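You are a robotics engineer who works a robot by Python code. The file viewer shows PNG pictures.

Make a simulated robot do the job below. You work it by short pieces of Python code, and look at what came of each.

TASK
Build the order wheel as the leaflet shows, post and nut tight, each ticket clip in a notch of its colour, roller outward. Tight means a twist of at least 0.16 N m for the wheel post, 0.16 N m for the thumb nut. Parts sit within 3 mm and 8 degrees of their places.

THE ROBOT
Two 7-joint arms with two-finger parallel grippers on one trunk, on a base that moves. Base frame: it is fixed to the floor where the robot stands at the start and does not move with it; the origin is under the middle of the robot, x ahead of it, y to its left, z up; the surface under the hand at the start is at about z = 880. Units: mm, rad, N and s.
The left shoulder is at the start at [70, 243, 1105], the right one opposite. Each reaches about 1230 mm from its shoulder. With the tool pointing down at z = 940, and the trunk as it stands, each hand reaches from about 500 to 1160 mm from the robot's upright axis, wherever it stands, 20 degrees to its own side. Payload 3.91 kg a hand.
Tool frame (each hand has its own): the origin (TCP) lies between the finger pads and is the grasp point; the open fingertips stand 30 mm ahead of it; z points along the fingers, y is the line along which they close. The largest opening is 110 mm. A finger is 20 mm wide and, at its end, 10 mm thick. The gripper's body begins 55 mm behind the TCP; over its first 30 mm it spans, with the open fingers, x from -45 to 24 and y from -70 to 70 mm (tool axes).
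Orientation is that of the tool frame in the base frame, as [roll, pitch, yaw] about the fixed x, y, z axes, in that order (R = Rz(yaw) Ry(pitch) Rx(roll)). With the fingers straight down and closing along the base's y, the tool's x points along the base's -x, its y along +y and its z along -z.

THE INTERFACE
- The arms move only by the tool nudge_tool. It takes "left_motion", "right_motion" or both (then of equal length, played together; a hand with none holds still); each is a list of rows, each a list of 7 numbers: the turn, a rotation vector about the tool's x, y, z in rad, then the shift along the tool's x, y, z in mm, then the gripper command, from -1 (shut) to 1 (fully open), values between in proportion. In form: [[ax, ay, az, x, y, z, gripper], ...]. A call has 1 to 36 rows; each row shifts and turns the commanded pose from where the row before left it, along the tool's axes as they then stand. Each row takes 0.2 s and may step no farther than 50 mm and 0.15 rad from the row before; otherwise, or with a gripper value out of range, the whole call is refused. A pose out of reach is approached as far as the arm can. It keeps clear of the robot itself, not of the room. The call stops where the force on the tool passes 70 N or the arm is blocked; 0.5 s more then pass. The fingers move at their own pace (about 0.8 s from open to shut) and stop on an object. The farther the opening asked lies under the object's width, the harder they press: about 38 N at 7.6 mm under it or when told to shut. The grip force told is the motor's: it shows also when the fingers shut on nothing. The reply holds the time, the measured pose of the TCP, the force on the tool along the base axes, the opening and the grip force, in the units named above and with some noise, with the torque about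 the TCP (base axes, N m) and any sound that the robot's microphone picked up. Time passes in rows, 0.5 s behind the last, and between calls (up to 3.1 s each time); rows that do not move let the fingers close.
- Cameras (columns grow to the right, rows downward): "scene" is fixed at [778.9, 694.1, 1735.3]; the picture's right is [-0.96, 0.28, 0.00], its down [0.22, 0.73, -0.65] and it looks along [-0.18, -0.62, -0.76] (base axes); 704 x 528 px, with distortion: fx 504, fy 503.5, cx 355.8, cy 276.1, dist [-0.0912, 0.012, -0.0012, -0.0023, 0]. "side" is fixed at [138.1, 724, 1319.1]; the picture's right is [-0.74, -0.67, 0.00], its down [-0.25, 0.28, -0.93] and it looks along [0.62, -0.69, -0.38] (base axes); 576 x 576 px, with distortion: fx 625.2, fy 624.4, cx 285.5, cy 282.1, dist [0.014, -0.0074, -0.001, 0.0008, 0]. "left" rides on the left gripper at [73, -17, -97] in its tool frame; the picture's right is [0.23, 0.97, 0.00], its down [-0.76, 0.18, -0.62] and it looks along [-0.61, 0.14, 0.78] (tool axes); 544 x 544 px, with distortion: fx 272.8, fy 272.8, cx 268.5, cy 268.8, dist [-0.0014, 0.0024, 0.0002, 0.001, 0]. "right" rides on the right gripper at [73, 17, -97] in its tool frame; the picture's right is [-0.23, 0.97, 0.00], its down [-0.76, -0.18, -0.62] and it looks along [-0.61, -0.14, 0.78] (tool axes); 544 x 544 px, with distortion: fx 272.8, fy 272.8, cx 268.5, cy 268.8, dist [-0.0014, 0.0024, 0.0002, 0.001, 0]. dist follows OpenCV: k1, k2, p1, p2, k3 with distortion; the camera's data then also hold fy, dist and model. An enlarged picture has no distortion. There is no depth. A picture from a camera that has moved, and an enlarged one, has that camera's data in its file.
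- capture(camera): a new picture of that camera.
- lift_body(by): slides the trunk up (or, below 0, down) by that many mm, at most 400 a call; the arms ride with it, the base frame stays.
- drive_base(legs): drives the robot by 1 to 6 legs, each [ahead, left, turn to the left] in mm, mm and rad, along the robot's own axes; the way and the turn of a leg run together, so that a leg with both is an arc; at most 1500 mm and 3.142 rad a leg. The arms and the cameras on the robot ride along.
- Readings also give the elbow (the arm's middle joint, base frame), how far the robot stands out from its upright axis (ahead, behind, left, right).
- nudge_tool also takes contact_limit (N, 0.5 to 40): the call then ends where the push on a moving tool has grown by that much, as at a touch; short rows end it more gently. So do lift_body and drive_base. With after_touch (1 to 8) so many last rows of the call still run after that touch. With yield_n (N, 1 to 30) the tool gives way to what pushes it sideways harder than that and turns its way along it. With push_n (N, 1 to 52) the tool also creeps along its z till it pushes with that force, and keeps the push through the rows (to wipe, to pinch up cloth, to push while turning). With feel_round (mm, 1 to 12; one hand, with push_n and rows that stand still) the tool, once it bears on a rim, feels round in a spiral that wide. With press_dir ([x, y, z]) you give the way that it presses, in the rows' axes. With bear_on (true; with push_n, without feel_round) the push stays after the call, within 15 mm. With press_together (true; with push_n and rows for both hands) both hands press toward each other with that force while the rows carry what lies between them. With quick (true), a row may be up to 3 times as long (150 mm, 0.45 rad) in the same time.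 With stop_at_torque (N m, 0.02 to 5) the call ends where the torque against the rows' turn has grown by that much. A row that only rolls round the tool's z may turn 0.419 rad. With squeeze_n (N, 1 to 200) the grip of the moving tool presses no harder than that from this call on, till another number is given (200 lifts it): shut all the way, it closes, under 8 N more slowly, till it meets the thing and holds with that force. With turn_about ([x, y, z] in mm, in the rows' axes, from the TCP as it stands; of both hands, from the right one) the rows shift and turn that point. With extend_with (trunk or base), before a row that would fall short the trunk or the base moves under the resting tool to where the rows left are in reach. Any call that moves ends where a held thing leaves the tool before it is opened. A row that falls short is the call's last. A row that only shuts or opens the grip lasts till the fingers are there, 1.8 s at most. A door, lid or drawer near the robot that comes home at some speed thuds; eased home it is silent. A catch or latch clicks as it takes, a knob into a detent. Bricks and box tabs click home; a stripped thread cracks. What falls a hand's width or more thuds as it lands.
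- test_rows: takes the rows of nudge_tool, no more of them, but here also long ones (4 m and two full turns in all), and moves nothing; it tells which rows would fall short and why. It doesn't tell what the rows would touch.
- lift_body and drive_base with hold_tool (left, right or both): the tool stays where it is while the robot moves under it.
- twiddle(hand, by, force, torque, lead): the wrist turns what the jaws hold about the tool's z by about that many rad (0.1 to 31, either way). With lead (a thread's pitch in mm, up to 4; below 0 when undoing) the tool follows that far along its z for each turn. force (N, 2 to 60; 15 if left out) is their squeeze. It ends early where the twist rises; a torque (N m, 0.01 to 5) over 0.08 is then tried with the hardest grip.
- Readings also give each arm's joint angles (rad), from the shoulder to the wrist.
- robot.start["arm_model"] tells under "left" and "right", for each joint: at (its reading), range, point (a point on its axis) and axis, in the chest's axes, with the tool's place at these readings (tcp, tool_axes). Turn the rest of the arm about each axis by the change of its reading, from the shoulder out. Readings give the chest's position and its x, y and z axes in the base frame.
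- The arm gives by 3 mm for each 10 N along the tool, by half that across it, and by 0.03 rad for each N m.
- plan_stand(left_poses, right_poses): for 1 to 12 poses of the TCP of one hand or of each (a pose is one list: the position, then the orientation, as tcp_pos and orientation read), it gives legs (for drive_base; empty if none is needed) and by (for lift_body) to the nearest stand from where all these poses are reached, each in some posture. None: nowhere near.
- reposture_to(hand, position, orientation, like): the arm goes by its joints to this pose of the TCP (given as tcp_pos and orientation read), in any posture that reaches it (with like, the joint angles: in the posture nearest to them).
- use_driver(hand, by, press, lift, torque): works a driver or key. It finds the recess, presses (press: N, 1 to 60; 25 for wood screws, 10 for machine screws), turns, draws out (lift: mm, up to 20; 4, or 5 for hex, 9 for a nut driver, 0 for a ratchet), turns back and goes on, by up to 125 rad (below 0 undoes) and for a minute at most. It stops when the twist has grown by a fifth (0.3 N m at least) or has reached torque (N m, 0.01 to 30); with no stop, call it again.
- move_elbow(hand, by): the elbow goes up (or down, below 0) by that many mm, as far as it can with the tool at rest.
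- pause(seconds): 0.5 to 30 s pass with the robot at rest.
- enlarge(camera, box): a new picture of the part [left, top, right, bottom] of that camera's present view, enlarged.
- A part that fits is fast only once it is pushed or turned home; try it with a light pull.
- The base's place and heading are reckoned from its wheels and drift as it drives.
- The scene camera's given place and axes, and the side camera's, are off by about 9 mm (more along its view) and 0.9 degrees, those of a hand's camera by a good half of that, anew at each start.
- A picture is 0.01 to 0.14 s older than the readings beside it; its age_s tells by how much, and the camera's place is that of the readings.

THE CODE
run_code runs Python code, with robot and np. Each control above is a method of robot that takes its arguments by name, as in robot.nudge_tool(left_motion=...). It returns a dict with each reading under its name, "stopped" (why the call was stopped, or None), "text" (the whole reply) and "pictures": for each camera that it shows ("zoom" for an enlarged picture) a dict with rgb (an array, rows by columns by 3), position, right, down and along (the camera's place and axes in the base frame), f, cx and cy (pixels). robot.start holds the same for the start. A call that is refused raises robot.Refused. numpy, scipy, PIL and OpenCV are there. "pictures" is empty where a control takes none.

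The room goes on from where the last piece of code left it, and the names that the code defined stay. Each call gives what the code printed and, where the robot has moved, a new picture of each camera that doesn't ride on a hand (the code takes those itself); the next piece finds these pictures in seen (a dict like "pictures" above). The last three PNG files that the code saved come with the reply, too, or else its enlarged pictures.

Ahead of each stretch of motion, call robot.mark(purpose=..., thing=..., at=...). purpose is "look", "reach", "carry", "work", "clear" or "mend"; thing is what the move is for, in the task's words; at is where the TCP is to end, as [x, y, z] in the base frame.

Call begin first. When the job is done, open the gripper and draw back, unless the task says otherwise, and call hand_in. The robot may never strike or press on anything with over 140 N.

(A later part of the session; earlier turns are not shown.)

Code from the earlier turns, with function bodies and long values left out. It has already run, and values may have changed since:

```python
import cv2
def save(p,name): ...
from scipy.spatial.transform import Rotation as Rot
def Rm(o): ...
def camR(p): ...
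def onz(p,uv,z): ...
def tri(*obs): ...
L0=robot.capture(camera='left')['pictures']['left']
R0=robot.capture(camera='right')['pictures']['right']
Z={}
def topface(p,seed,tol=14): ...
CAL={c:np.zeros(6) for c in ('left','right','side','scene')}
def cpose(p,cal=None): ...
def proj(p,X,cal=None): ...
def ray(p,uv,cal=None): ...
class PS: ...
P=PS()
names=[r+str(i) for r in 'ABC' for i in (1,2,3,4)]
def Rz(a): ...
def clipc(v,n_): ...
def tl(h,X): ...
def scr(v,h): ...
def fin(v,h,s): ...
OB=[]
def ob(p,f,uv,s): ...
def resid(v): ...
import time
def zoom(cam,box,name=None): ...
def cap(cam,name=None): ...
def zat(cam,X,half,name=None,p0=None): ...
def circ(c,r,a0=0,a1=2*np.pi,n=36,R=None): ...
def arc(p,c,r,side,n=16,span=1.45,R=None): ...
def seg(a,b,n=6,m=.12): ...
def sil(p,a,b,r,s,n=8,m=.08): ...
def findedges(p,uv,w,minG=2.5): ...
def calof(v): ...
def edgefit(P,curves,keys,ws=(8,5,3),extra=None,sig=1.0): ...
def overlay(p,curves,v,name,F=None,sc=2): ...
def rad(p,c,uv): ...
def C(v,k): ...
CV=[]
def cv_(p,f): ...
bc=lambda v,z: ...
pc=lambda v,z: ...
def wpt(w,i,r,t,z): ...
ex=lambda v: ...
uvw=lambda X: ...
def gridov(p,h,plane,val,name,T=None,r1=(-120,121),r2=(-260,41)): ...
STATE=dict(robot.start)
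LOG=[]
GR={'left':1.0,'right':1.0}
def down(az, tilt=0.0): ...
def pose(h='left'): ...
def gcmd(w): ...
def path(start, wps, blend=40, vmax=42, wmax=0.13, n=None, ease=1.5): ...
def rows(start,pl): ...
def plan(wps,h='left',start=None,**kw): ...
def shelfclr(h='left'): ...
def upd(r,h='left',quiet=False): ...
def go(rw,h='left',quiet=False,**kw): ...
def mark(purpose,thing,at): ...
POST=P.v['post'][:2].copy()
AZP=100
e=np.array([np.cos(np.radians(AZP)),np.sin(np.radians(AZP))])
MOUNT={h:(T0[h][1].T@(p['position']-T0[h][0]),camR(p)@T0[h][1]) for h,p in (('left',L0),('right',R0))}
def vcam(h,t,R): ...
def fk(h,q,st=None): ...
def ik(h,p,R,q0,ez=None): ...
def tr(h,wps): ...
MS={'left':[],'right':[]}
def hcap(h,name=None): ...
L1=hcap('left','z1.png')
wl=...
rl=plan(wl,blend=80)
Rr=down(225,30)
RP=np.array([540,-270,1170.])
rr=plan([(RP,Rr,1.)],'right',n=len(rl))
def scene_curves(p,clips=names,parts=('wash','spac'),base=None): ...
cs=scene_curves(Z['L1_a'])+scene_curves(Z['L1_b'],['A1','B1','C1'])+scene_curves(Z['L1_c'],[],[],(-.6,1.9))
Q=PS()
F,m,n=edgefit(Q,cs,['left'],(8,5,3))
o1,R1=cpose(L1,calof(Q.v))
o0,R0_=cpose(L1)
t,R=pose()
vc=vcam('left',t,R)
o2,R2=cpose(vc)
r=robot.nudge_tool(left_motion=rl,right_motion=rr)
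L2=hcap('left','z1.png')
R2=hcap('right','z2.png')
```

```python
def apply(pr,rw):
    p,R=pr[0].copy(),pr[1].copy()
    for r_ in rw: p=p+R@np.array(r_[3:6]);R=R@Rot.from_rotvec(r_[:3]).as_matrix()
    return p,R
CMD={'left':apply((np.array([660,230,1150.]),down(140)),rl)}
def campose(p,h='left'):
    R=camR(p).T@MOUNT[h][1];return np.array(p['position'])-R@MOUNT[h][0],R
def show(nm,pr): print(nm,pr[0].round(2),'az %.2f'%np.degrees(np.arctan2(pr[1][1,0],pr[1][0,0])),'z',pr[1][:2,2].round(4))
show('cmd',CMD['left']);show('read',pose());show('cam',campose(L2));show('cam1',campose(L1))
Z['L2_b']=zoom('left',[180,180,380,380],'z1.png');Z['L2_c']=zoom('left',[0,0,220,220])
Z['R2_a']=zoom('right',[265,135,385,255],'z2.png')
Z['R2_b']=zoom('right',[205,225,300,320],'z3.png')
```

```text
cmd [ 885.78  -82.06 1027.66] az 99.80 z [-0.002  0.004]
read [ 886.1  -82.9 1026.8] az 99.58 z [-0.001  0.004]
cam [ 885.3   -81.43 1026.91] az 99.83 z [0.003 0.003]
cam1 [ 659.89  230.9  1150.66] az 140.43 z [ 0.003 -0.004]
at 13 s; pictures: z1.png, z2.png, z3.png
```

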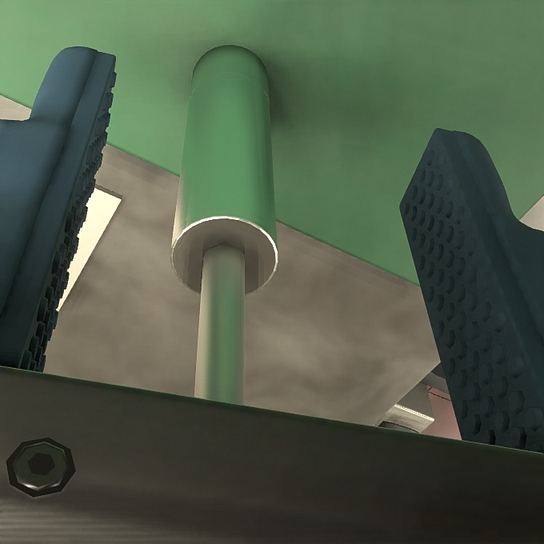

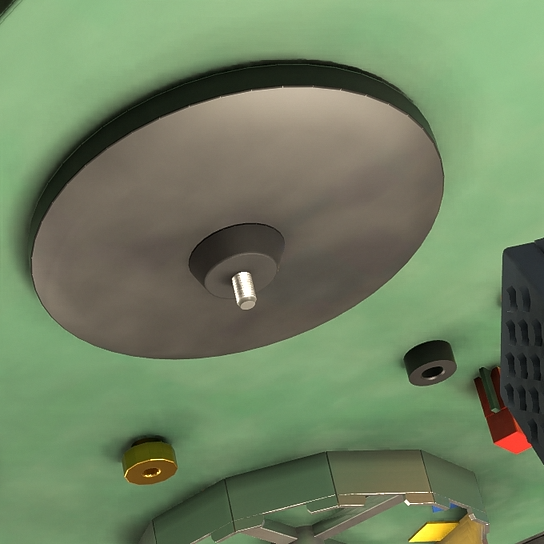

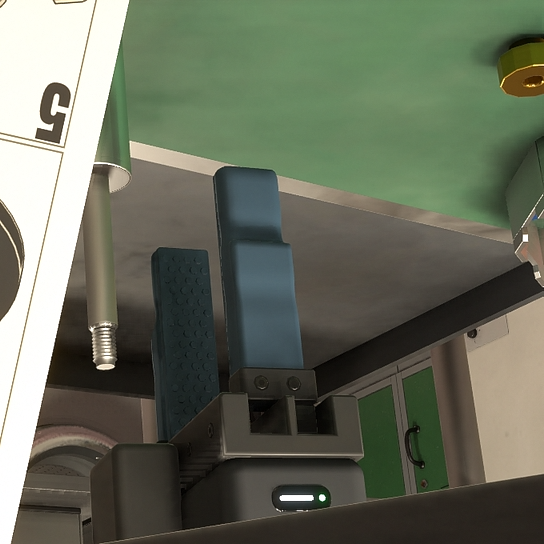

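```python
VIEWS={}
for h in ('left','right'): P.add('G'+h,np.zeros(6),[1,1,1,.003,.003,.003])
def addview(k,p,zs=()):
    h=p['cam'];VIEWS[k]=(h,*campose(p,h),p.get('st'));P.add('v'+k,np.zeros(6),[.4,.4,.4,.001,.001,.001])
    for q in (p,*zs): q['view']=k
def toolpose(v,k):
    h,t,R,_=VIEWS[k];d=v['G'+h]+v.get('v'+k,0);return t+R@d[:3],R@cv2.Rodrigues(d[3:])[0]
def calof(v): return v
def cpose(p,cal=None):
    cal=cal or P.v;c=cal[p['cam']]
    if p['cam'] in MOUNT:
        h=p['cam']
        if 'view' in p: t,Rt=toolpose(cal,p['view'])
        else:
            t,Rt=campose(p,h);d=cal['G'+h];t,Rt=t+Rt@d[:3],Rt@cv2.Rodrigues(d[3:])[0]
        o=t+Rt@MOUNT[h][0];R=MOUNT[h][1]@Rt.T
    else:
        if '_R' not in p: p['_R']=camR(p)
        R=p['_R'];o=np.array(p['position'],float)
    return o+R.T@c[:3],cv2.Rodrigues(c[3:])[0]@R
L0['st']=R0['st']=dict(robot.start)
addview('L0',L0,[Z[k] for k in Z if k.startswith('L_')]);addview('R0',R0,[Z[k] for k in Z if k.startswith('R_')])
addview('L1',L1,[Z[k] for k in Z if k.startswith('L1')]);addview('L2',L2,[Z[k] for k in Z if k.startswith('L2')]);addview('R2',R2,[Z[k] for k in Z if k.startswith('R2')])
def tv(v,k,X): t,R=toolpose(v,k);return np.atleast_2d(X)@R.T+t
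def scr(v,h): x,a,b,z=v['scr']; return tv(v,h[0].upper()+'0',[[x,-a,z],[x,-b,z],[x,b,z],[x,a,z]])
def fin(v,h,s,k=None,w=110): x,y,z=v['fing'];y=y-55+w/2; return tv(v,k or h[0].upper()+'0',[[x,s*y,z],[-x,s*y,z]])
OBk=OB[36:46]+[(Z['L2_b'],lambda v:fin(v,'left',1,'L2',60.3),np.array([[437,128],[399,206.]]),2)]
CV2=scene_curves(Z['L1_a'])+scene_curves(Z['L1_b'],['A1','B1','C1'])+scene_curves(Z['L1_c'],[],[],(-.6,1.9))
def post_curves(p,body=True,shaft=(12,45)):
    cs=[]
    for s in (-1,1):
        if body: cs.append((p,lambda v,s=s:sil(p,pc(v,v['zm'][0]+5),pc(v,v['post'][3]),v['post'][2],s,14)))
        cs.append((p,lambda v,s=s:sil(p,pc(v,v['post'][3]+shaft[0]),pc(v,v['post'][3]+shaft[1]),v['post'][4],s,10)))
    return cs
p=Z['L2_b'];CV2+=post_curves(p,True,(12,35))
CV2+=[(p,lambda v,p=p:arc(p,pc(v,v['post'][3]),v['post'][2]-.2,'near',12,1.3)),(p,lambda v,p=p:arc(p,pc(v,v['zm'][0]),v['post'][2]-.1,'near',12,1.2)),
      (p,lambda v:circ(pc(v,v['post'][3]),v['post'][2]-.1,-.7,-.1,5)),(p,lambda v:circ(pc(v,v['post'][3]),v['post'][2]-.1,3.3,4.0,5))]
CV2+=[(Z['L2_c'],lambda v:circ(bc(v,v['base'][3]),v['base'][2],-1.3,-.2,14))]
p=Z['R2_a']
CV2+=[(p,lambda v:circ(bc(v,v['base'][3]),v['base'][2],n=50)),(p,lambda v:circ(C(v,'spac'),v['spac'][3],n=16)),(p,lambda v,p=p:arc(p,C(v,'nut'),v['nut'][3],'far',10)),(p,lambda v,p=p:arc(p,bc(v,v['boss'][2]),v['boss'][1],'near',10,1.2))]
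for s in (-1,1): CV2.append((p,lambda v,p=p,s=s:sil(p,bc(v,v['boss'][2]+3),bc(v,v['base'][4]-1),v['boss'][3],s,5)))
p=Z['R2_b'];CV2+=post_curves(p,False,(16,54))
CV2+=[(p,lambda v,p=p:arc(p,pc(v,v['post'][6]),v['post'][7]-.6,'far',5,.9))]
overlay(Z['L2_b'],CV2,P.v,'z1.png',sc=1);overlay(Z['R2_a'],CV2,P.v,'z2.png',sc=1);overlay(Z['R2_b'],CV2,P.v,'z3.png',sc=1)
```

```text
at 13 s; pictures: z1.png, z2.png, z3.png
```

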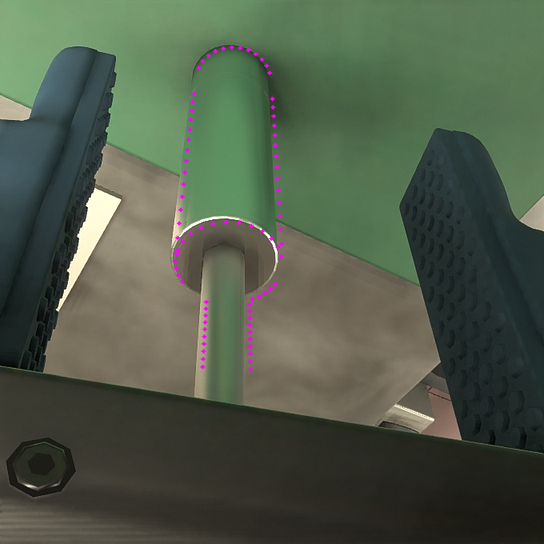

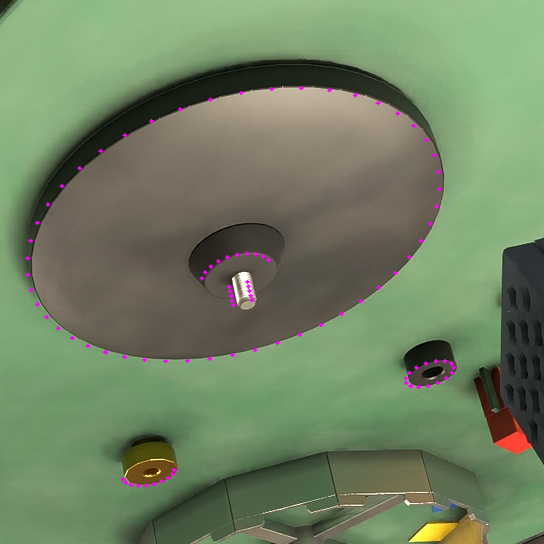

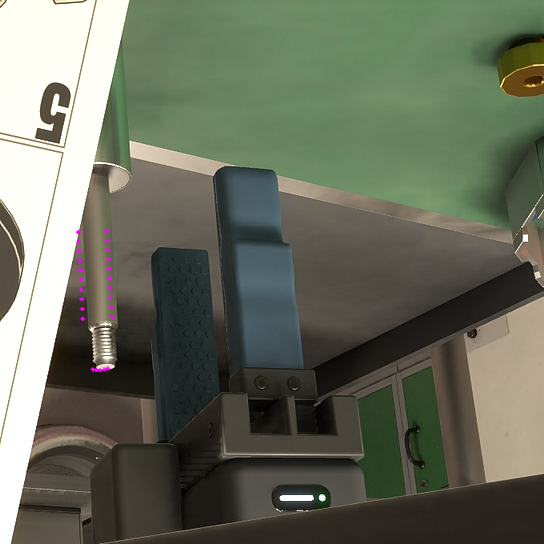

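```python
class Trk(dict):
    def __init__(s,d): super().__init__(d);s.used=set()
    def __getitem__(s,k): s.used.add(k);return dict.__getitem__(s,k)
    def get(s,k,d=None): s.used.add(k);return dict.get(s,k,d)
def gn(P,blocks,keys,it=4,c=1.0):
    n=np.cumsum([0]+[len(P.v[k]) for k in keys]);ix={k:n[i] for i,k in enumerate(keys)};N=n[-1]
    for _ in range(it):
        H=np.zeros((N,N));g=np.zeros(N);allr=[]
        for b in blocks:
            t=Trk(P.v);r=b(t)
            if len(r)==0: continue
            ks=[k for k in keys if k in t.used];cols=[];J=[]
            for k in ks:
                for j in range(len(P.v[k])):
                    v=dict(P.v);x=v[k].copy();x[j]+=1e-5;v[k]=x;J.append((b(v)-r)/1e-5);cols.append(ix[k]+j)
            allr.append(r)
            if not cols: continue
            J=np.array(J).T;w=1/(1+(r/c)**2);H[np.ix_(cols,cols)]+=J.T@(J*w[:,None]);g[cols]+=J.T@(w*r)
        for k in keys:
            m,s=P.pr[k];s=np.full(len(m),50.) if s is None else s;i=ix[k]+np.arange(len(m));H[i,i]+=1/s**2
            if P.pr[k][1] is not None: g[i]+=(P.v[k]-m)/s**2
        d=-np.linalg.solve(H,g)
        for k in keys: P.v[k]=P.v[k]+d[ix[k]:ix[k]+len(P.v[k])]
    sd=np.sqrt(np.diag(np.linalg.inv(H)));P.sd={k:sd[ix[k]:ix[k]+len(P.v[k])] for k in keys}
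    r=np.concatenate(allr);return float(np.median(np.abs(r))),len(r)
def edgefit(P,curves,keys,ws=(8,5,3),pts=(),sig=1.0,it=2,extra=()):
    for w in ws:
        B=list(extra)
        for p,f in curves:
            e,nr,ok=findedges(p,proj(p,f(P.v),P.v),w)
            B.append(lambda v,p=p,f=f,e=e,nr=nr,ok=ok:(((proj(p,f(v),v)-e)*nr).sum(1)/sig)[ok])
        for p,f,uv,s in pts: B.append(lambda v,p=p,f=f,uv=uv,s=s:((proj(p,f(v),v)-uv)/s*2).ravel())
        out=gn(P,B,keys,it,c=max(1,w/3))
    return out
P.add('fw',[10.,10.],[.5,.5])
p=Z['R2_b']
# left hand's fingers seen by the right camera: far pad's two long edges and tip
CV2+=[(p,lambda v,s=s:tv(v,'L2',seg([s*v['fw'][0],31.2,-15],[s*v['fw'][0],31.2,26],8))) for s in (1,)]
CV2+=[(p,lambda v:tv(v,'L2',seg([-v['fw'][0],33,-15],[-v['fw'][0],33,26],8))),(p,lambda v:tv(v,'L2',seg([-7,31.5,v['fing'][2]],[7,31.5,v['fing'][2]],4)))]
keys=['side','scene','left','right','Gleft','Gright','vL0','vR0','vL1','vL2','vR2','scr','fing','fw','clip']+names+['base','boss','post','zm','wash','spac','nut','wheel']
t=time.time();print(edgefit(P,CV+CV2,keys,(9,6,4,3),OBk),time.time()-t)
np.set_printoptions(precision=4)
for k in keys:
    if k not in names[1:-1]: print(k,P.v[k].round(4 if len(P.v[k])==6 else 2),P.sd[k].round(4 if len(P.v[k])==6 else 2))
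for k,(h,t_,R_,st_) in VIEWS.items():
    t,R=toolpose(P.v,k);print(k,'true-read',(t-st_[h+'_tcp_pos']).round(2),Rot.from_matrix(R@Rm(st_[h+'_orientation']).T).as_rotvec().round(4),'true-cam',(t-t_).round(2))
print([np.abs(proj(p,f(P.v))-uv).max().round(1) for p,f,uv,s in OBk])
overlay(Z['L2_b'],CV2,P.v,'z1.png',sc=1);overlay(Z['R2_b'],CV2,P.v,'z3.png',sc=1)
```

```text
(0.24107335969609037, 1872) 9.230499982833862
side [-1.905  -1.1733  5.3414  0.0031  0.0012  0.0003] [1.2799 0.8439 1.5567 0.0004 0.0013 0.0006]
scene [-3.6569  8.5638 -0.2146  0.0004 -0.0006  0.0112] [1.3194 1.0525 1.8878 0.0008 0.0011 0.0011]
left [-5.113  -1.0346  1.6466  0.0056 -0.0011  0.0126] [0.1635 0.4812 0.6056 0.0021 0.0013 0.0013]
right [-2.9444  3.2043 -7.0725 -0.0001 -0.0049  0.0019] [0.2077 0.4968 0.6213 0.0021 0.0015 0.0013]
Gleft [-0.6139  0.2122  0.1335  0.0006  0.0002  0.002 ] [0.6038 0.6321 0.677  0.0012 0.0021 0.0018]
Gright [ 0.689  -0.1177  0.1517 -0.0007  0.0004  0.0003] [0.4939 0.5158 0.6739 0.0014 0.0021 0.0018]
vL0 [ 0.4425  0.1601 -0.1741 -0.0009 -0.0007 -0.0004] [0.3382 0.3446 0.2763 0.0007 0.0008 0.0007]
vR0 [ 0.1829  0.3451 -0.2122 -0.0007  0.0008 -0.0001] [0.3508 0.3408 0.3336 0.0008 0.0008 0.0008]
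vL1 [-0.4067  0.0262  0.6119  0.0004  0.0001 -0.    ] [0.298  0.2975 0.2737 0.0008 0.0008 0.0007]
vL2 [-0.134  -0.1523 -0.4164  0.0006  0.0007  0.0007] [0.3421 0.3451 0.2944 0.0008 0.0009 0.0008]
vR2 [-0.0727 -0.3639  0.2365  0.0006 -0.0008  0.0002] [0.3587 0.3485 0.3383 0.0008 0.0009 0.0008]
scr [ 23.22  45.93  25.2  -63.79] [0.24 0.16 0.12 0.67]
fing [ 9.65 55.91 30.29] [0.08 0.14 0.62]
fw [10.85 10.  ] [0.11 0.5 ]
clip [ 13.99  23.69 933.44  -0.1 ] [0.08 0.06 0.8  0.  ]
A1 [638.66 234.62] [0.58 0.62]
C4 [768.82 407.75] [0.84 0.9 ]
base [719.32  -3.84  84.55 904.93 935.58] [0.47 0.47 0.13 0.8  0.81]
boss [ 20.    14.72 921.04   3.81] [1.   0.17 0.81 0.07]
post [ 892.43 -122.24   12.84  987.06    4.87 1041.63 1055.56    3.69] [0.66 0.63 0.04 0.8  0.04 0.84 0.82 0.13]
zm [891.83] [0.82]
wash [688.78 172.39 900.58  17.93   5.75] [0.55 0.58 0.81 0.05 0.11]
spac [751.86 167.13 903.47  11.96   5.31] [0.59 0.61 0.81 0.05 0.1 ]
nut [884.88  88.31 908.41  14.65] [0.7  0.67 0.82 0.07]
wheel [938.66 269.85  -0.1  112.35   3.   920.03 926.08  13.95   5.56] [0.87 0.86 0.   0.2  0.1  0.82 0.82 0.1  0.13]
L0 true-read [0.17 0.37 0.04] [ 0.0003 -0.0005 -0.0016] true-cam [0.17 0.37 0.04]
R0 true-read [-0.87  0.23  0.06] [ 0.0014  0.0012 -0.0002] true-cam [-0.87  0.23  0.06]
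L1 true-read [ 0.73  1.74 -0.79] [-0.0012  0.0003  0.002 ] true-cam [ 0.94 -0.47 -0.74]
L2 true-read [-0.61  0.75  0.39] [-0.0003 -0.0024  0.0017] true-cam [ 0.19 -0.73  0.28]
R2 true-read [ 0.46 -0.24 -1.24] [ 0.0008 -0.0038  0.0013] true-cam [ 0.1  -0.58 -0.65]
[np.float64(1.1), np.float64(0.9), np.float64(0.5), np.float64(0.8), np.float64(2.3), np.float64(1.0), np.float64(1.4), np.float64(2.1), np.float64(2.0), np.float64(3.9), np.float64(0.9)]
at 13 s; pictures: z1.png, z3.png
```

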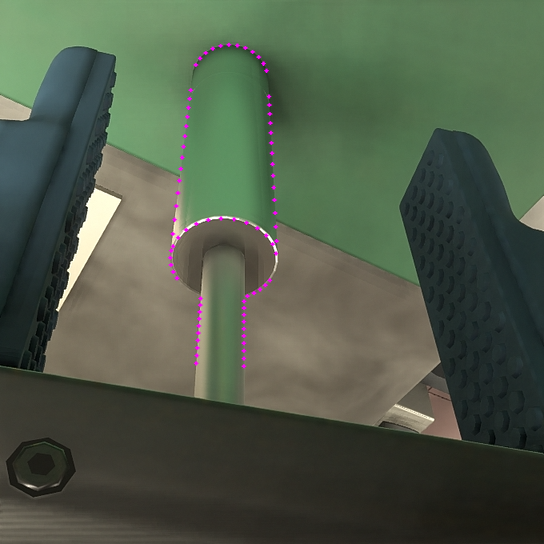

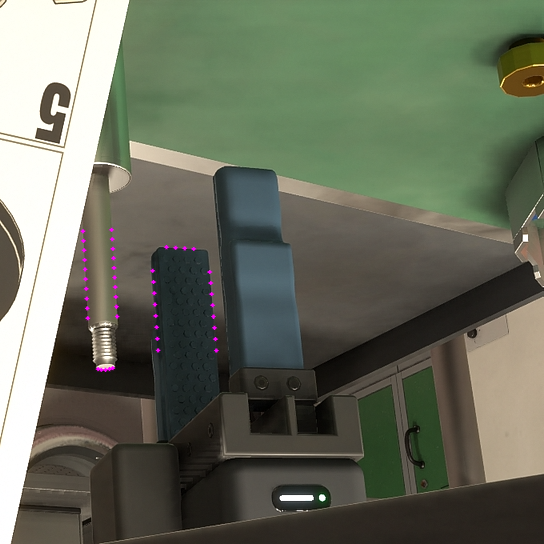

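```python
def tp(h='left',p=None):
    p=p or cap(h);t,R=campose(p,h);d=P.v['G'+h];return t+R@d[:3],R@cv2.Rodrigues(d[3:])[0]
POST=P.v['post'][:2].copy();AX=P.v['base'][:2].copy()
s=toolpose(P.v,'L2')
rw=plan([((*(POST+e*12),1020),down(AZP),gcmd(50)),((*POST,1004.5),down(AZP),gcmd(40))],start=s,blend=15,vmax=20)
print(len(rw))
go(rw)
L3=hcap('left');R3=hcap('right');show('true',tp(p=L3))
Z['L3_a']=zat('left',[*POST,975],80,'z1.png',p0=L3);Z['R3_a']=zat('right',[*POST,1020],48,'z2.png',p0=R3)
```

```text
4
t 14.8 stop None | tcp [ 892.7 -122.1 1005.4] az 99.92 z [-0.0059  0.001 ] | F [0.2, -0.4, -0.8] T [0.03, 0.04, 0.01] | w 40.3 0.2 | elbow [597.9, 295.0, 1214.4] shelf 113 j7 -0.354
    ["left joints allow a turn about the tool's z of: [2.618, -3.491]"]
true [ 892.11 -120.67 1004.37] az 99.99 z [-0.0057 -0.0002]
at 15 s; pictures: scene, side, z1.png, z2.png
```

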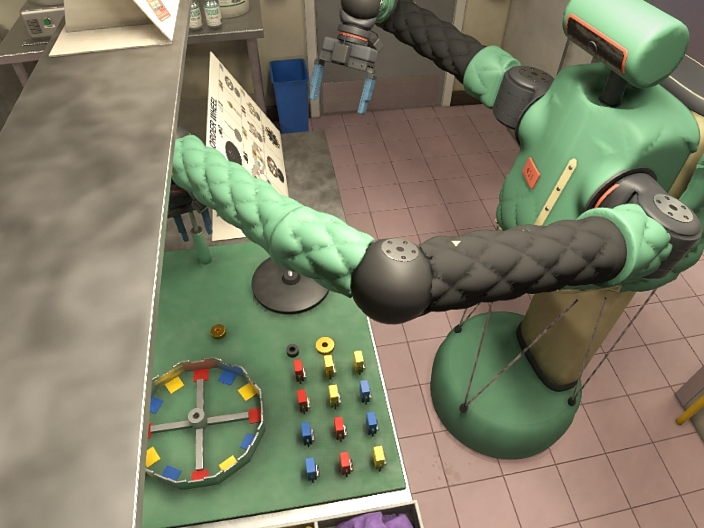

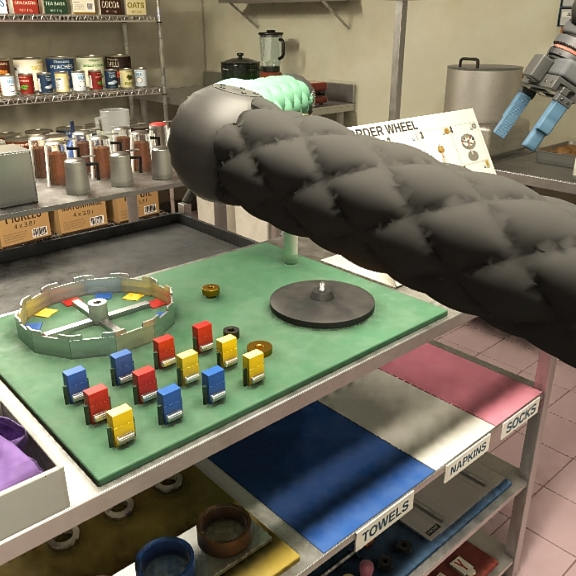

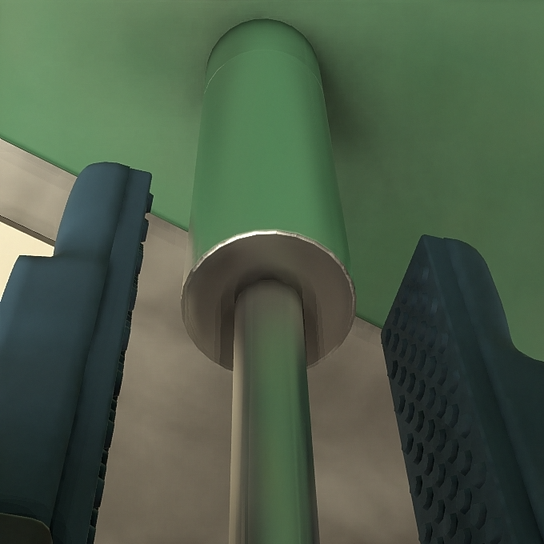

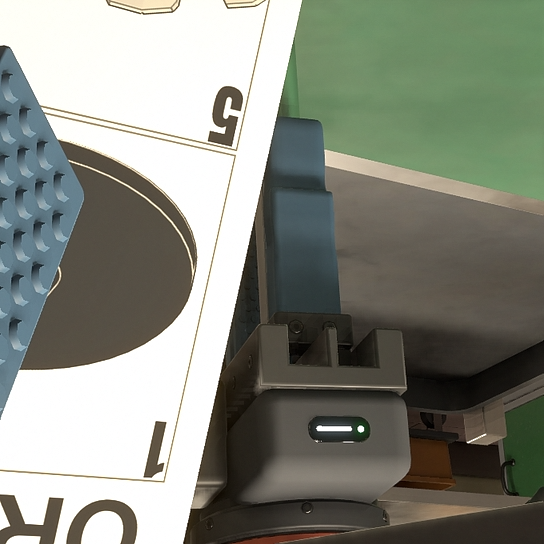

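```python
addview('L3',L3,[Z['L3_a']])
p=Z['L3_a'];CV3=post_curves(p,True,(8,40))+[(p,lambda v,p=p:arc(p,pc(v,v['post'][3]),v['post'][2]-.2,'near',12,1.3)),(p,lambda v,p=p:arc(p,pc(v,v['zm'][0]),v['post'][2]-.1,'near',12,1.2)),
      (p,lambda v:circ(pc(v,v['post'][3]),v['post'][2]-.1,-.9,-.1,5)),(p,lambda v:circ(pc(v,v['post'][3]),v['post'][2]-.1,3.4,4.2,5))]
OBk+=[(p,lambda v:fin(v,'left',1,'L3',40.2),np.array([[424,235],[382,335.]]),2.5)]
keys+=['vL3']
print(edgefit(P,CV3,['vL3'],(12,8)))
print(edgefit(P,CV+CV2+CV3,keys,(5,3),OBk))
for k in ('left','Gleft','vL2','vL3','post','base','zm','fing'): print(k,P.v[k].round(4 if len(P.v[k])==6 else 2))
t,R=toolpose(P.v,'L3');show('true',(t,R));print('shoulder in tool',R.T@(pc(P.v,P.v['post'][3])-t),'top',R.T@(pc(P.v,P.v['post'][6])-t))
print([np.abs(proj(p,f(P.v))-uv).max().round(1) for p,f,uv,s in OBk])
overlay(Z['L3_a'],CV3+[(Z['L3_a'],lambda v:np.r_[fin(v,'left',1,'L3',40.2),fin(v,'left',-1,'L3',40.2)])],P.v,'z1.png',sc=1)
```

```text
(0.3820731064132162, 80)
(0.245236640010903, 1952)
left [-5.1203 -1.0739  1.5992  0.0057 -0.0009  0.0123]
Gleft [-0.724   0.5237  0.1509  0.0001  0.0004  0.0023]
vL2 [ 0.0254 -0.5243 -0.3171  0.001   0.0006  0.0008]
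vL3 [-0.2564  0.5095 -0.222  -0.001  -0.      0.    ]
post [ 892.3  -122.2    12.83  986.89    4.91 1041.51 1055.4     3.71]
base [719.25  -3.65  84.57 904.78 935.43]
zm [891.66]
fing [ 9.67 55.98 30.35]
true [ 892.98 -120.88 1004.57] az 99.97 z [-0.0042  0.0003]
shoulder in tool [-1.1945 -0.827  17.6816] top [ -1.1252  -1.1084 -50.8311]
[np.float64(1.2), np.float64(0.9), np.float64(0.5), np.float64(0.8), np.float64(2.6), np.float64(0.8), np.float64(1.4), np.float64(2.6), np.float64(1.8), np.float64(3.8), np.float64(1.1), np.float64(0.9)]
at 15 s; pictures: z1.png
```

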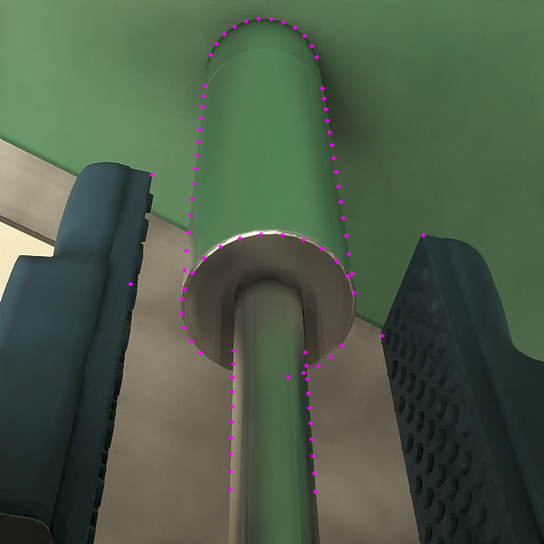

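```python
s=toolpose(P.v,'L3')
rw=rows(s,[(np.array([892.3,-122.2,1004.0]),down(AZP),gcmd(32))])+[[0,0,0,0,0,0,-1]]
go(rw)
L4=hcap('left');s=tp(p=L4);show('true',s)
Z['L4_a']=zat('left',[*POST,975],80,p0=L4)
w=STATE['left_grip_width']
if 21<w<28:
    AX=P.v['base'][:2].copy()
    mark('carry','wheel post',(*AX,1033))
    rw=plan([((*POST,1034),down(AZP),-1),((*(AX+(POST-AX)*.35),1066),down(AZP),-1),((*AX,1064),down(AZP),-1),((*AX,1054),down(AZP),-1)],start=s,blend=[25,50,8],vmax=30,ease=2.5)
    go(rw+[[0,0,0,0,0,0,-1]]*2)
    L5=hcap('left');R5=hcap('right');show('true',tp(p=L5))
    Z['L5_a']=zat('left',[*AX,1005],90,'z1.png',p0=L5);Z['R5_a']=zat('right',[*AX,985],62,'z2.png',p0=R5);Z['D5_a']=zat('side',[*AX,960],48,'z3.png')
```

```text
t 15.5 stop None | tcp [ 892.9 -122.6 1005.3] az 100.10 z [0.0022 0.0024] | F [0.9, 0.7, 0.2] T [0.0, -0.06, 0.0] | w 25.0 37.8 | elbow [600.8, 297.4, 1209.0] shelf 114 j7 -0.349
    ["left joints allow a turn about the tool's z of: [2.618, -3.491]"]
true [ 892.21 -122.24 1005.3 ] az 99.98 z [ 0.0056 -0.0001]
t 18.3 stop None | tcp [ 718.6   -3.1 1053.8] az 99.98 z [-0.0041  0.0023] | F [-0.6, -0.8, -1.8] T [0.0, 0.0, -0.02] | w 24.9 37.8 | elbow [537.3, 466.9, 1251.9] shelf 121 j7 -0.101
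    ['left_mean force: [0.13, 0.21, -1.51]', 'right_mean force: [-0.1, -0.13, 0.25]', "left joints allow a turn about the tool's z of: [2.793, -3.491]"]
true [ 719.37   -4.21 1053.14] az 100.09 z [-0.0033  0.0026]
at 18 s; pictures: scene, side, z1.png, z2.png, z3.png
```

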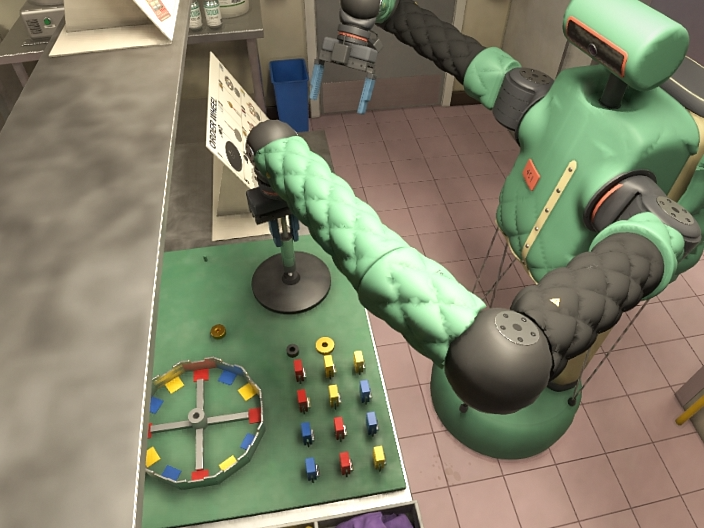

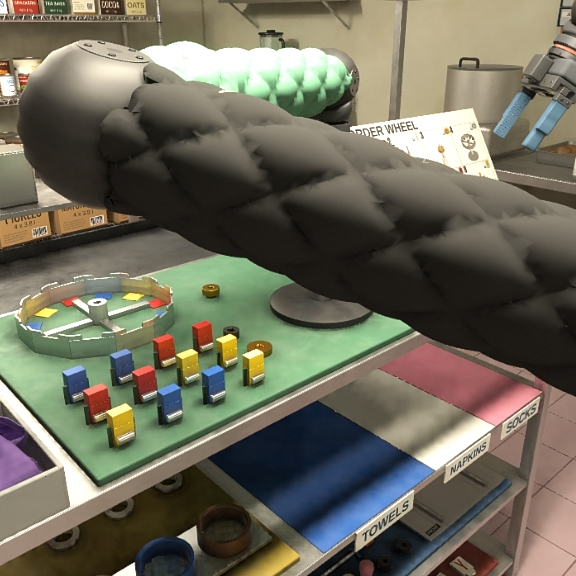

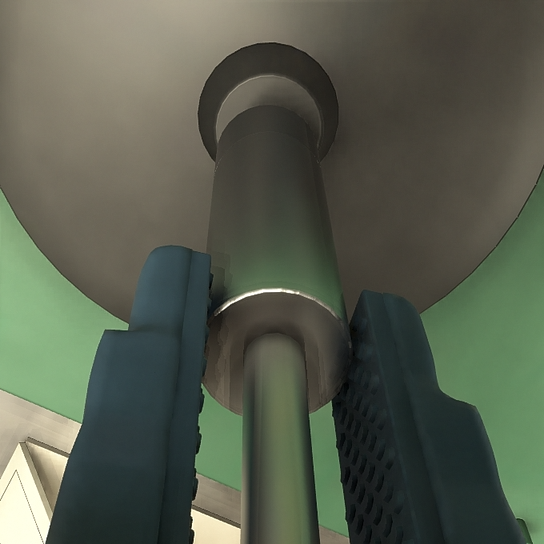

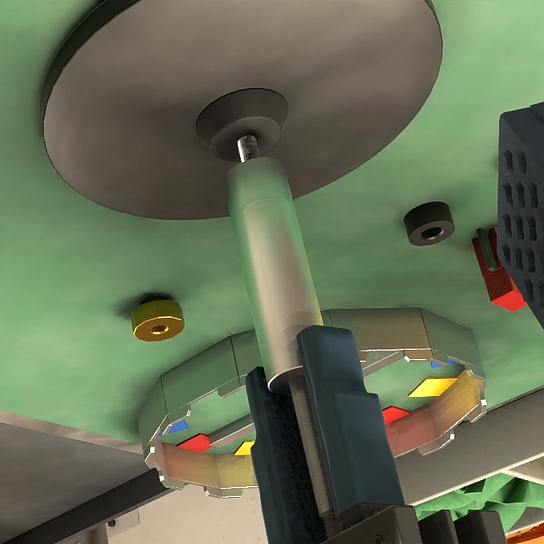

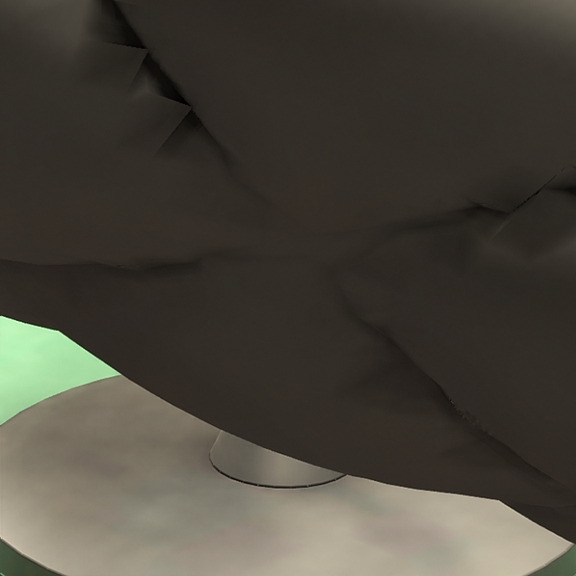

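```python
Z['S5_a']=zat('scene',[*AX,960],46)
addview('L5',L5,[Z['L5_a']]);addview('R5',R5,[Z['R5_a']])
P.add('hp',[*AX,940,0,0],[3,3,3,.05,.05]) # foot xyz, lean
P.v['boss'][0]=20.3;P.pr['boss']=(P.v['boss'].copy(),np.array([1,5,5,2.]))
def hax(v,l): h=v['hp'];return h[:3]+l*np.array([h[3],h[4],1.])
def hR(v): h=v['hp'];return cv2.Rodrigues(np.array([-h[4],h[3],0.]))[0]
LP=lambda v:v['post'][3]-v['zm'][0]
CV5=[]
for k,l1 in (('L5_a',75),('R5_a',70),('S5_a',55)):
    p=Z[k]
    for s in (-1,1): CV5.append((p,lambda v,p=p,s=s,l1=l1:sil(p,hax(v,0),hax(v,l1),v['post'][2],s,14)))
    CV5.append((p,lambda v,p=p:arc(p,hax(v,0),v['post'][2]-.1,'near',12,1.2,hR(v))))
    CV5.append((p,lambda v,p=p:arc(p,bc(v,v['base'][3]),v['boss'][0],'near',16,1.45)))
    CV5.append((p,lambda v,p=p:arc(p,bc(v,v['boss'][2]),v['boss'][1],'near',12,1.3)))
p=Z['L5_a']
CV5+=[(p,lambda v,p=p:arc(p,hax(v,LP(v)),v['post'][2]-.2,'near',10,1.0,hR(v))),(p,lambda v:circ(bc(v,v['base'][3]),v['base'][2],-2.4,-1.85,8)),(p,lambda v:circ(bc(v,v['base'][3]),v['base'][2],-.85,-.3,8))]
for s in (-1,1): CV5.append((p,lambda v,p=p,s=s:sil(p,hax(v,LP(v)+8),hax(v,LP(v)+40),v['post'][4],s,10)))
p=Z['R5_a']
CV5+=[(p,lambda v:circ(bc(v,v['base'][3]),v['base'][2],-1.8,.6,24)),(p,lambda v:circ(bc(v,v['base'][3]),v['base'][2],1.3,2.7,16)),(p,lambda v:circ(C(v,'spac'),v['spac'][3],n=16)),(p,lambda v,p=p:arc(p,C(v,'nut'),v['nut'][3],'far',10))]
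for s in (-1,1): CV5.append((p,lambda v,p=p,s=s:sil(p,bc(v,v['boss'][2]+2),bc(v,v['boss'][2]+9),v['boss'][3],s,4)))
print(edgefit(P,CV5,['hp','vL5','vR5'],(10,6,4)))
keys+=['hp','vL5','vR5']
print(edgefit(P,CV+CV2+CV3+CV5,keys,(4,3),OBk))
for k in ('left','Gleft','vL5','vR5','hp','base','boss','zm','post'): print(k,P.v[k].round(4),P.sd[k].round(3))
t,R=toolpose(P.v,'L5');show('true',(t,R));print('shoulder in tool',R.T@(hax(P.v,LP(P.v))-t),'foot',R.T@(hax(P.v,0)-t))
overlay(Z['L5_a'],CV5,P.v,'z1.png',sc=1);overlay(Z['R5_a'],CV5,P.v,'z2.png',sc=1);overlay(Z['S5_a'],CV5,P.v,'z3.png',sc=1)
```

```text
(0.3473059129782727, 284)
(0.2441770471000184, 2229)
left [-5.0921 -1.1107  1.6732  0.0057 -0.0007  0.0124] [0.162 0.47  0.561 0.002 0.001 0.001]
Gleft [-0.6852  0.331   0.2062  0.0002  0.0003  0.0024] [0.521 0.496 0.654 0.001 0.002 0.002]
vL5 [ 0.215  -0.0819  0.0015  0.0008  0.      0.    ] [0.275 0.27  0.286 0.001 0.001 0.001]
vR5 [-0.1433 -0.2903 -0.0587  0.0007 -0.0002  0.0002] [0.315 0.314 0.349 0.001 0.001 0.001]
hp [718.863   -4.3525 939.9914  -0.0014   0.0033] [0.404 0.429 0.734 0.001 0.002]
base [719.1755  -3.8105  84.5176 904.6704 935.3039] [0.402 0.412 0.109 0.732 0.746]
boss [ 19.4908  14.3927 920.5205   3.8397] [0.14  0.102 0.737 0.064]
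zm [891.5671] [0.747]
post [ 892.1546 -122.318    12.8624  986.7808    4.9154 1041.3673 1055.2462    3.6998] [0.553 0.561 0.029 0.743 0.021 0.782 0.766 0.126]
true [ 719.06   -4.01 1053.08] az 100.09 z [-0.0042  0.0024]
shoulder in tool [-0.0232 -0.2579 17.8764] foot [ -0.6557   0.1694 113.0876]
at 18 s; pictures: z1.png, z2.png, z3.png
```

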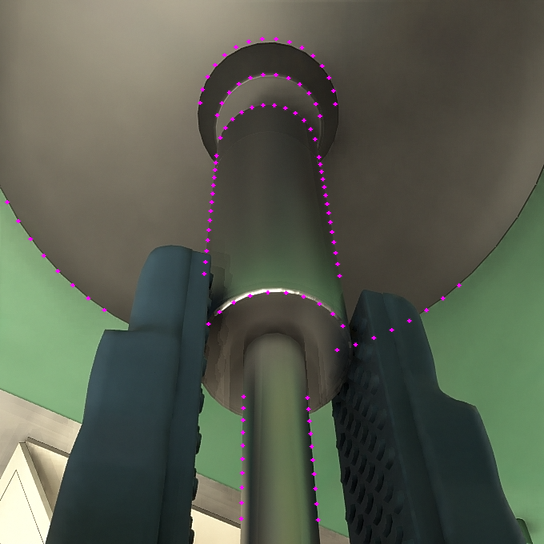

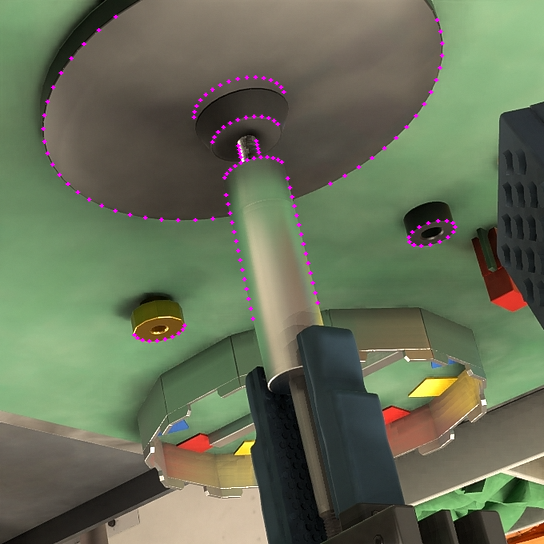

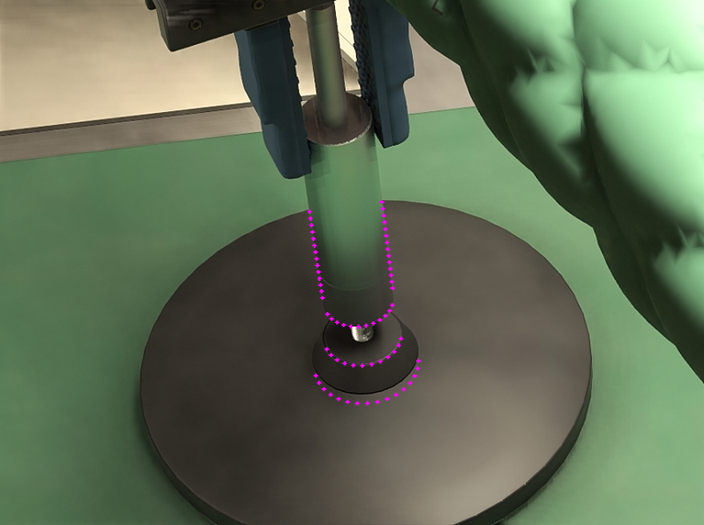

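```python
P.add('bz',[909.],[5.])
for j,k in ((3,'L5_a'),(8,'R5_a'),(13,'S5_a')):
    p=Z[k];CV5[j]=(p,lambda v,p=p:arc(p,bc(v,v['bz'][0]),v['boss'][0],'near',16,1.45))
keys+=['bz']
print(edgefit(P,CV5,['hp','bz','boss'],(8,4)))
print(edgefit(P,CV+CV2+CV3+CV5,keys,(4,3),OBk))
for k in ('hp','base','boss','bz','vL5'): print(k,P.v[k].round(4))
s=toolpose(P.v,'L5');foot=s[1].T@(hax(P.v,0)-s[0]);print(foot,s[1].T@(hax(P.v,LP(P.v))-s[0]))
AX=P.v['base'][:2].copy();d=AX-P.v['hp'][:2];print(d)
if np.linalg.norm(d)<1.5:
    pl=[(s[0]+np.r_[d,-2.],s[1],-1)]+[(s[0]+np.r_[d,-2.-1.5*i],s[1],-1) for i in range(1,13)]
    go(rows(s,pl),contact_limit=4)
    L6=hcap('left');R6=hcap('right');show('true',tp(p=L6))
    a=zat('left',[*AX,995],90,'z1.png',p0=L6);b=zat('right',[*AX,950],46,'z2.png',p0=R6)
```

```text
(0.23141729898151972, 320)
(0.24378893479228125, 2266)
hp [718.8714  -4.3725 939.9883  -0.0016   0.0034]
base [719.1969  -3.8116  84.5196 904.6544 935.28  ]
boss [ 19.8342  14.3738 920.4799   3.85  ]
bz [910.362]
vL5 [ 0.201  -0.089   0.0086  0.0008  0.0001  0.    ]
[ -0.669    0.1735 113.0802] [-0.0231 -0.2727 17.8582]
[0.3255 0.5609]
t 20.9 stop stopped in row 11 (left hand): the force on the tool changed by as much as was asked; the commanded pose now lies on the row's line, as far along as the tool got | tcp [ 718.    -3.8 1039.6] az 99.98 z [-0.006  0.002] | F [-2.7, -0.7, -1.7] T [-0.03, 0.01, 0.0] | w 24.9 38.2 | elbow [542.4, 469.6, 1248.3] shelf 132 j7 -0.099
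    ["left joints allow a turn about the tool's z of: [2.793, -3.491]", "stopped in row 11 (left hand): the force on the tool changed by as much as was asked; the commanded pose now lies on the row's line, as far along as the tool got"]
true [ 720.36   -3.43 1040.13] az 100.07 z [-0.0044  0.0014]
at 21 s; pictures: scene, side, z1.png, z2.png
```

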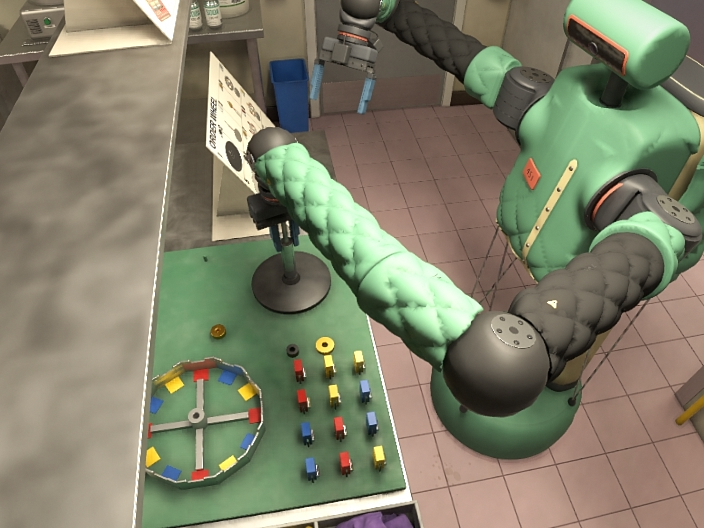

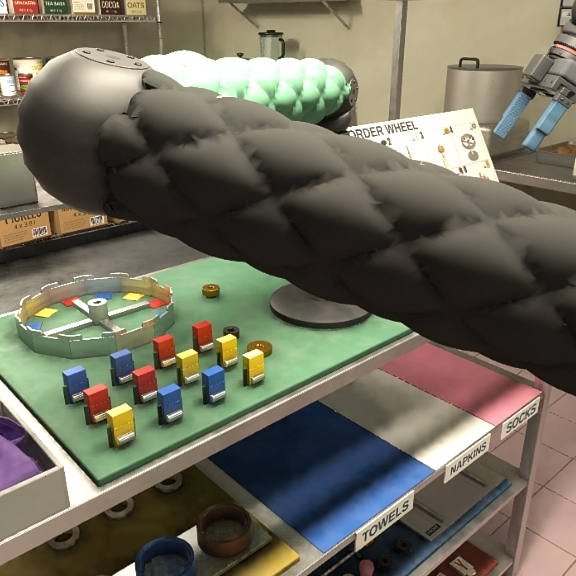

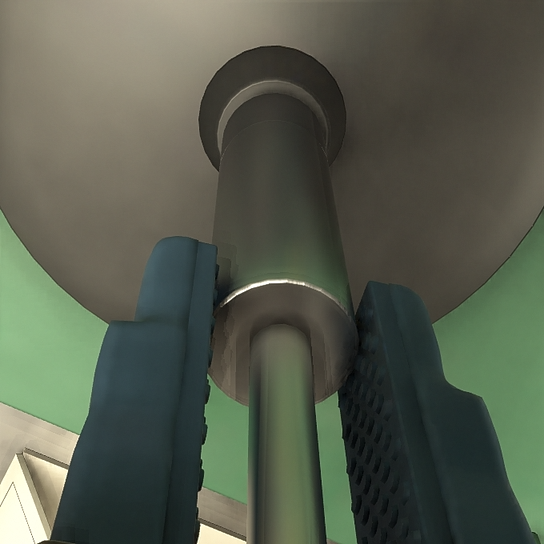

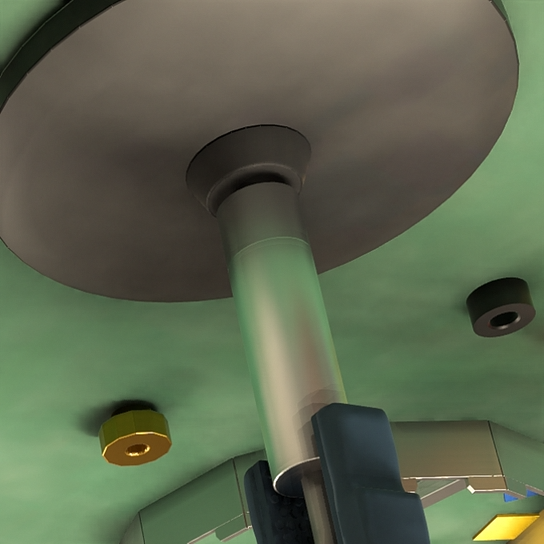

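```python
def seatcurves(a,b):
    cs=[]
    for p,l1 in ((a,75),(b,70)):
        for s in (-1,1): cs.append((p,lambda v,p=p,s=s,l1=l1:sil(p,hax(v,0),hax(v,l1),v['post'][2],s,14)))
        cs.append((p,lambda v,p=p:arc(p,hax(v,0),v['post'][2]-.1,'near',12,1.2,hR(v))))
        cs.append((p,lambda v,p=p:arc(p,bc(v,v['bz'][0]),v['boss'][0],'near',16,1.45)))
        cs.append((p,lambda v,p=p:arc(p,bc(v,v['boss'][2]),v['boss'][1],'near',12,1.3)))
        cs.append((p,lambda v,p=p:arc(p,hax(v,LP(v)),v['post'][2]-.2,'near',10,.7,hR(v))))
        cs.append((p,lambda v,p=p:arc(p,bc(v,v['base'][3]),v['base'][2],'far',40,1.5)))
    for s in (-1,1): cs.append((a,lambda v,s=s:sil(a,hax(v,LP(v)+8),hax(v,LP(v)+40),v['post'][4],s,10)))
    return cs
import copy
def fork():
    Q=PS();Q.v={k:x.copy() for k,x in P.v.items()};Q.pr=dict(P.pr);return Q
addview('L6',L6,[a]);addview('R6',R6,[b])
Q=fork();Q.add('hp',[*AX,927,0,0],[3,3,3,.05,.05]);Q.add('vL6',np.zeros(6),[1.5,1.5,1.5,.003,.003,.003]);Q.add('vR6',np.zeros(6),[1.5,1.5,1.5,.003,.003,.003])
cs=seatcurves(a,b);print(edgefit(Q,cs,['hp','vL6','vR6'],(10,6,3)))
for k in ('hp','vL6','vR6'): print(k,Q.v[k],Q.sd[k])
t,R=toolpose(Q.v,'L6');show('true',(t,R));print('shoulder in tool',R.T@(hax(Q.v,LP(Q.v))-t),'foot',R.T@(hax(Q.v,0)-t))
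print(np.array(MS['left']));print(np.array(MS['right']))
print([(l['time'],l['right_tcp_pos']) for l in LOG],[R_['position'] for R_ in (R2,R3,R5,R6)])
```

```text
(0.2062162749342272, 217)
hp [719.1269  -3.6523 926.3788   0.0025  -0.0011] [0.0901 0.0939 0.1484 0.0018 0.0023]
vL6 [-0.0381 -0.7368  0.4081 -0.0002 -0.0013  0.0003] [0.2332 0.2243 0.2473 0.0016 0.002  0.003 ]
vR6 [-0.0785  0.029  -0.0811  0.0004 -0.0009 -0.0003] [0.4883 0.8364 0.6081 0.0015 0.0012 0.0023]
true [ 719.64   -3.6  1039.72] az 100.06 z [-0.004   0.0001]
shoulder in tool [-0.1264 -0.2256 18.1189] foot [ -0.057   -0.07   113.3437]
[[ 74.426  -15.4955 -97.1739   0.0007  -0.0023   0.0033]
 [ 74.5046 -17.9728 -97.1921   0.0023  -0.0052   0.0014]
 [ 75.052  -17.5926 -96.2532   0.0014  -0.0021   0.0023]
 [ 74.3826 -18.2298 -97.099    0.0041  -0.0019  -0.001 ]
 [ 72.2879 -17.1227 -96.7227   0.0004  -0.0033   0.0029]
 [ 73.5379 -15.1742 -97.8965   0.0015  -0.0035   0.0023]]
[[ 74.088   16.3882 -97.7522   0.0012   0.0005   0.0003]
 [ 74.0902  16.2927 -96.8089   0.003   -0.0012   0.0024]
 [ 73.8963  16.2934 -96.9569   0.0014  -0.0011   0.0029]
 [ 73.9575  16.3641 -96.9922   0.0014  -0.0012   0.0028]
 [ 74.0185  16.2935 -97.0281   0.0014  -0.0012   0.0026]]
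[(9.6, [631.0, -121.5, 1139.5]), (13.4, [536.8, -268.8, 1171.9]), (13.4, [536.8, -268.8, 1171.9]), (14.8, [536.8, -269.0, 1171.9]), (15.5, [536.9, -269.1, 1171.9]), (18.3, [536.8, -268.9, 1172.0]), (20.9, [536.9, -269.1, 1171.9])] [array([ 445.8, -337.1, 1218.6]), array([ 445.8, -337.3, 1218.6]), array([ 445.7, -337.2, 1218.7]), array([ 445.8, -337.5, 1218.6])]
at 21 s; pictures: none, as the robot has not moved
```

```python
mark('work','wheel post',(*AX,1034))
r=robot.twiddle(hand='left',by=31,force=15,torque=0.26,lead=1.25);upd(r);print(r['text'][:600])
L7=hcap('left');R7=hcap('right');show('true',tp(p=L7))
a=zat('left',[*AX,990],90,'z1.png',p0=L7);b=zat('right',[*AX,950],46,'z2.png',p0=R7)
```

```text
t 89.1 stop None | tcp [ 719.1   -3.2 1036.3] az -40.68 z [-0.0121  0.0151] | F [-0.9, -0.2, 0.2] T [-0.01, 0.0, 0.02] | w 39.1 0.0 | elbow [571.3, 436.5, 1030.8] shelf 133 j7 -2.505
    ['left_mean force: [0.75, -0.39, -0.34]', 'right_mean force: [0.06, -0.13, 0.06]', 'fingers rolled: 21.293', 'strokes: 8']
time: 89.1
left_tcp_pos: [719.1, -3.2, 1036.3]
left_orientation: [-3.138, 0.019, -0.71]
left_force: [-0.9, -0.2, 0.2]
left_mean force: [0.75, -0.39, -0.34]
left_wrist_torque: [-0.01, 0.0, 0.02]
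left_grip_width: 39.1
left_grip_force: 0.0
left_joint angles: [1.396, 0.422, -1.105, 1.82, 1.504, -2.004, -2.505]
left_elbow: [571.3, 436.5, 1030.8]
right_tcp_pos: [536.9, -269.0, 1171.9]
right_orientation: [3.137, 0.527, -2.358]
right_force: [-0.1, -0.4, -0.4]
right_mean force: [0.06, -0.13, 0.06]
right_wrist_torque: [0.0, 0.0, -0.01]
right_grip_width: 110.1
right_grip_force: 0.0
right_joint angles: [1
true [ 717.21   -2.71 1036.81] az -40.53 z [-0.0131  0.0161]
at 89 s; pictures: scene, side, z1.png, z2.png
```

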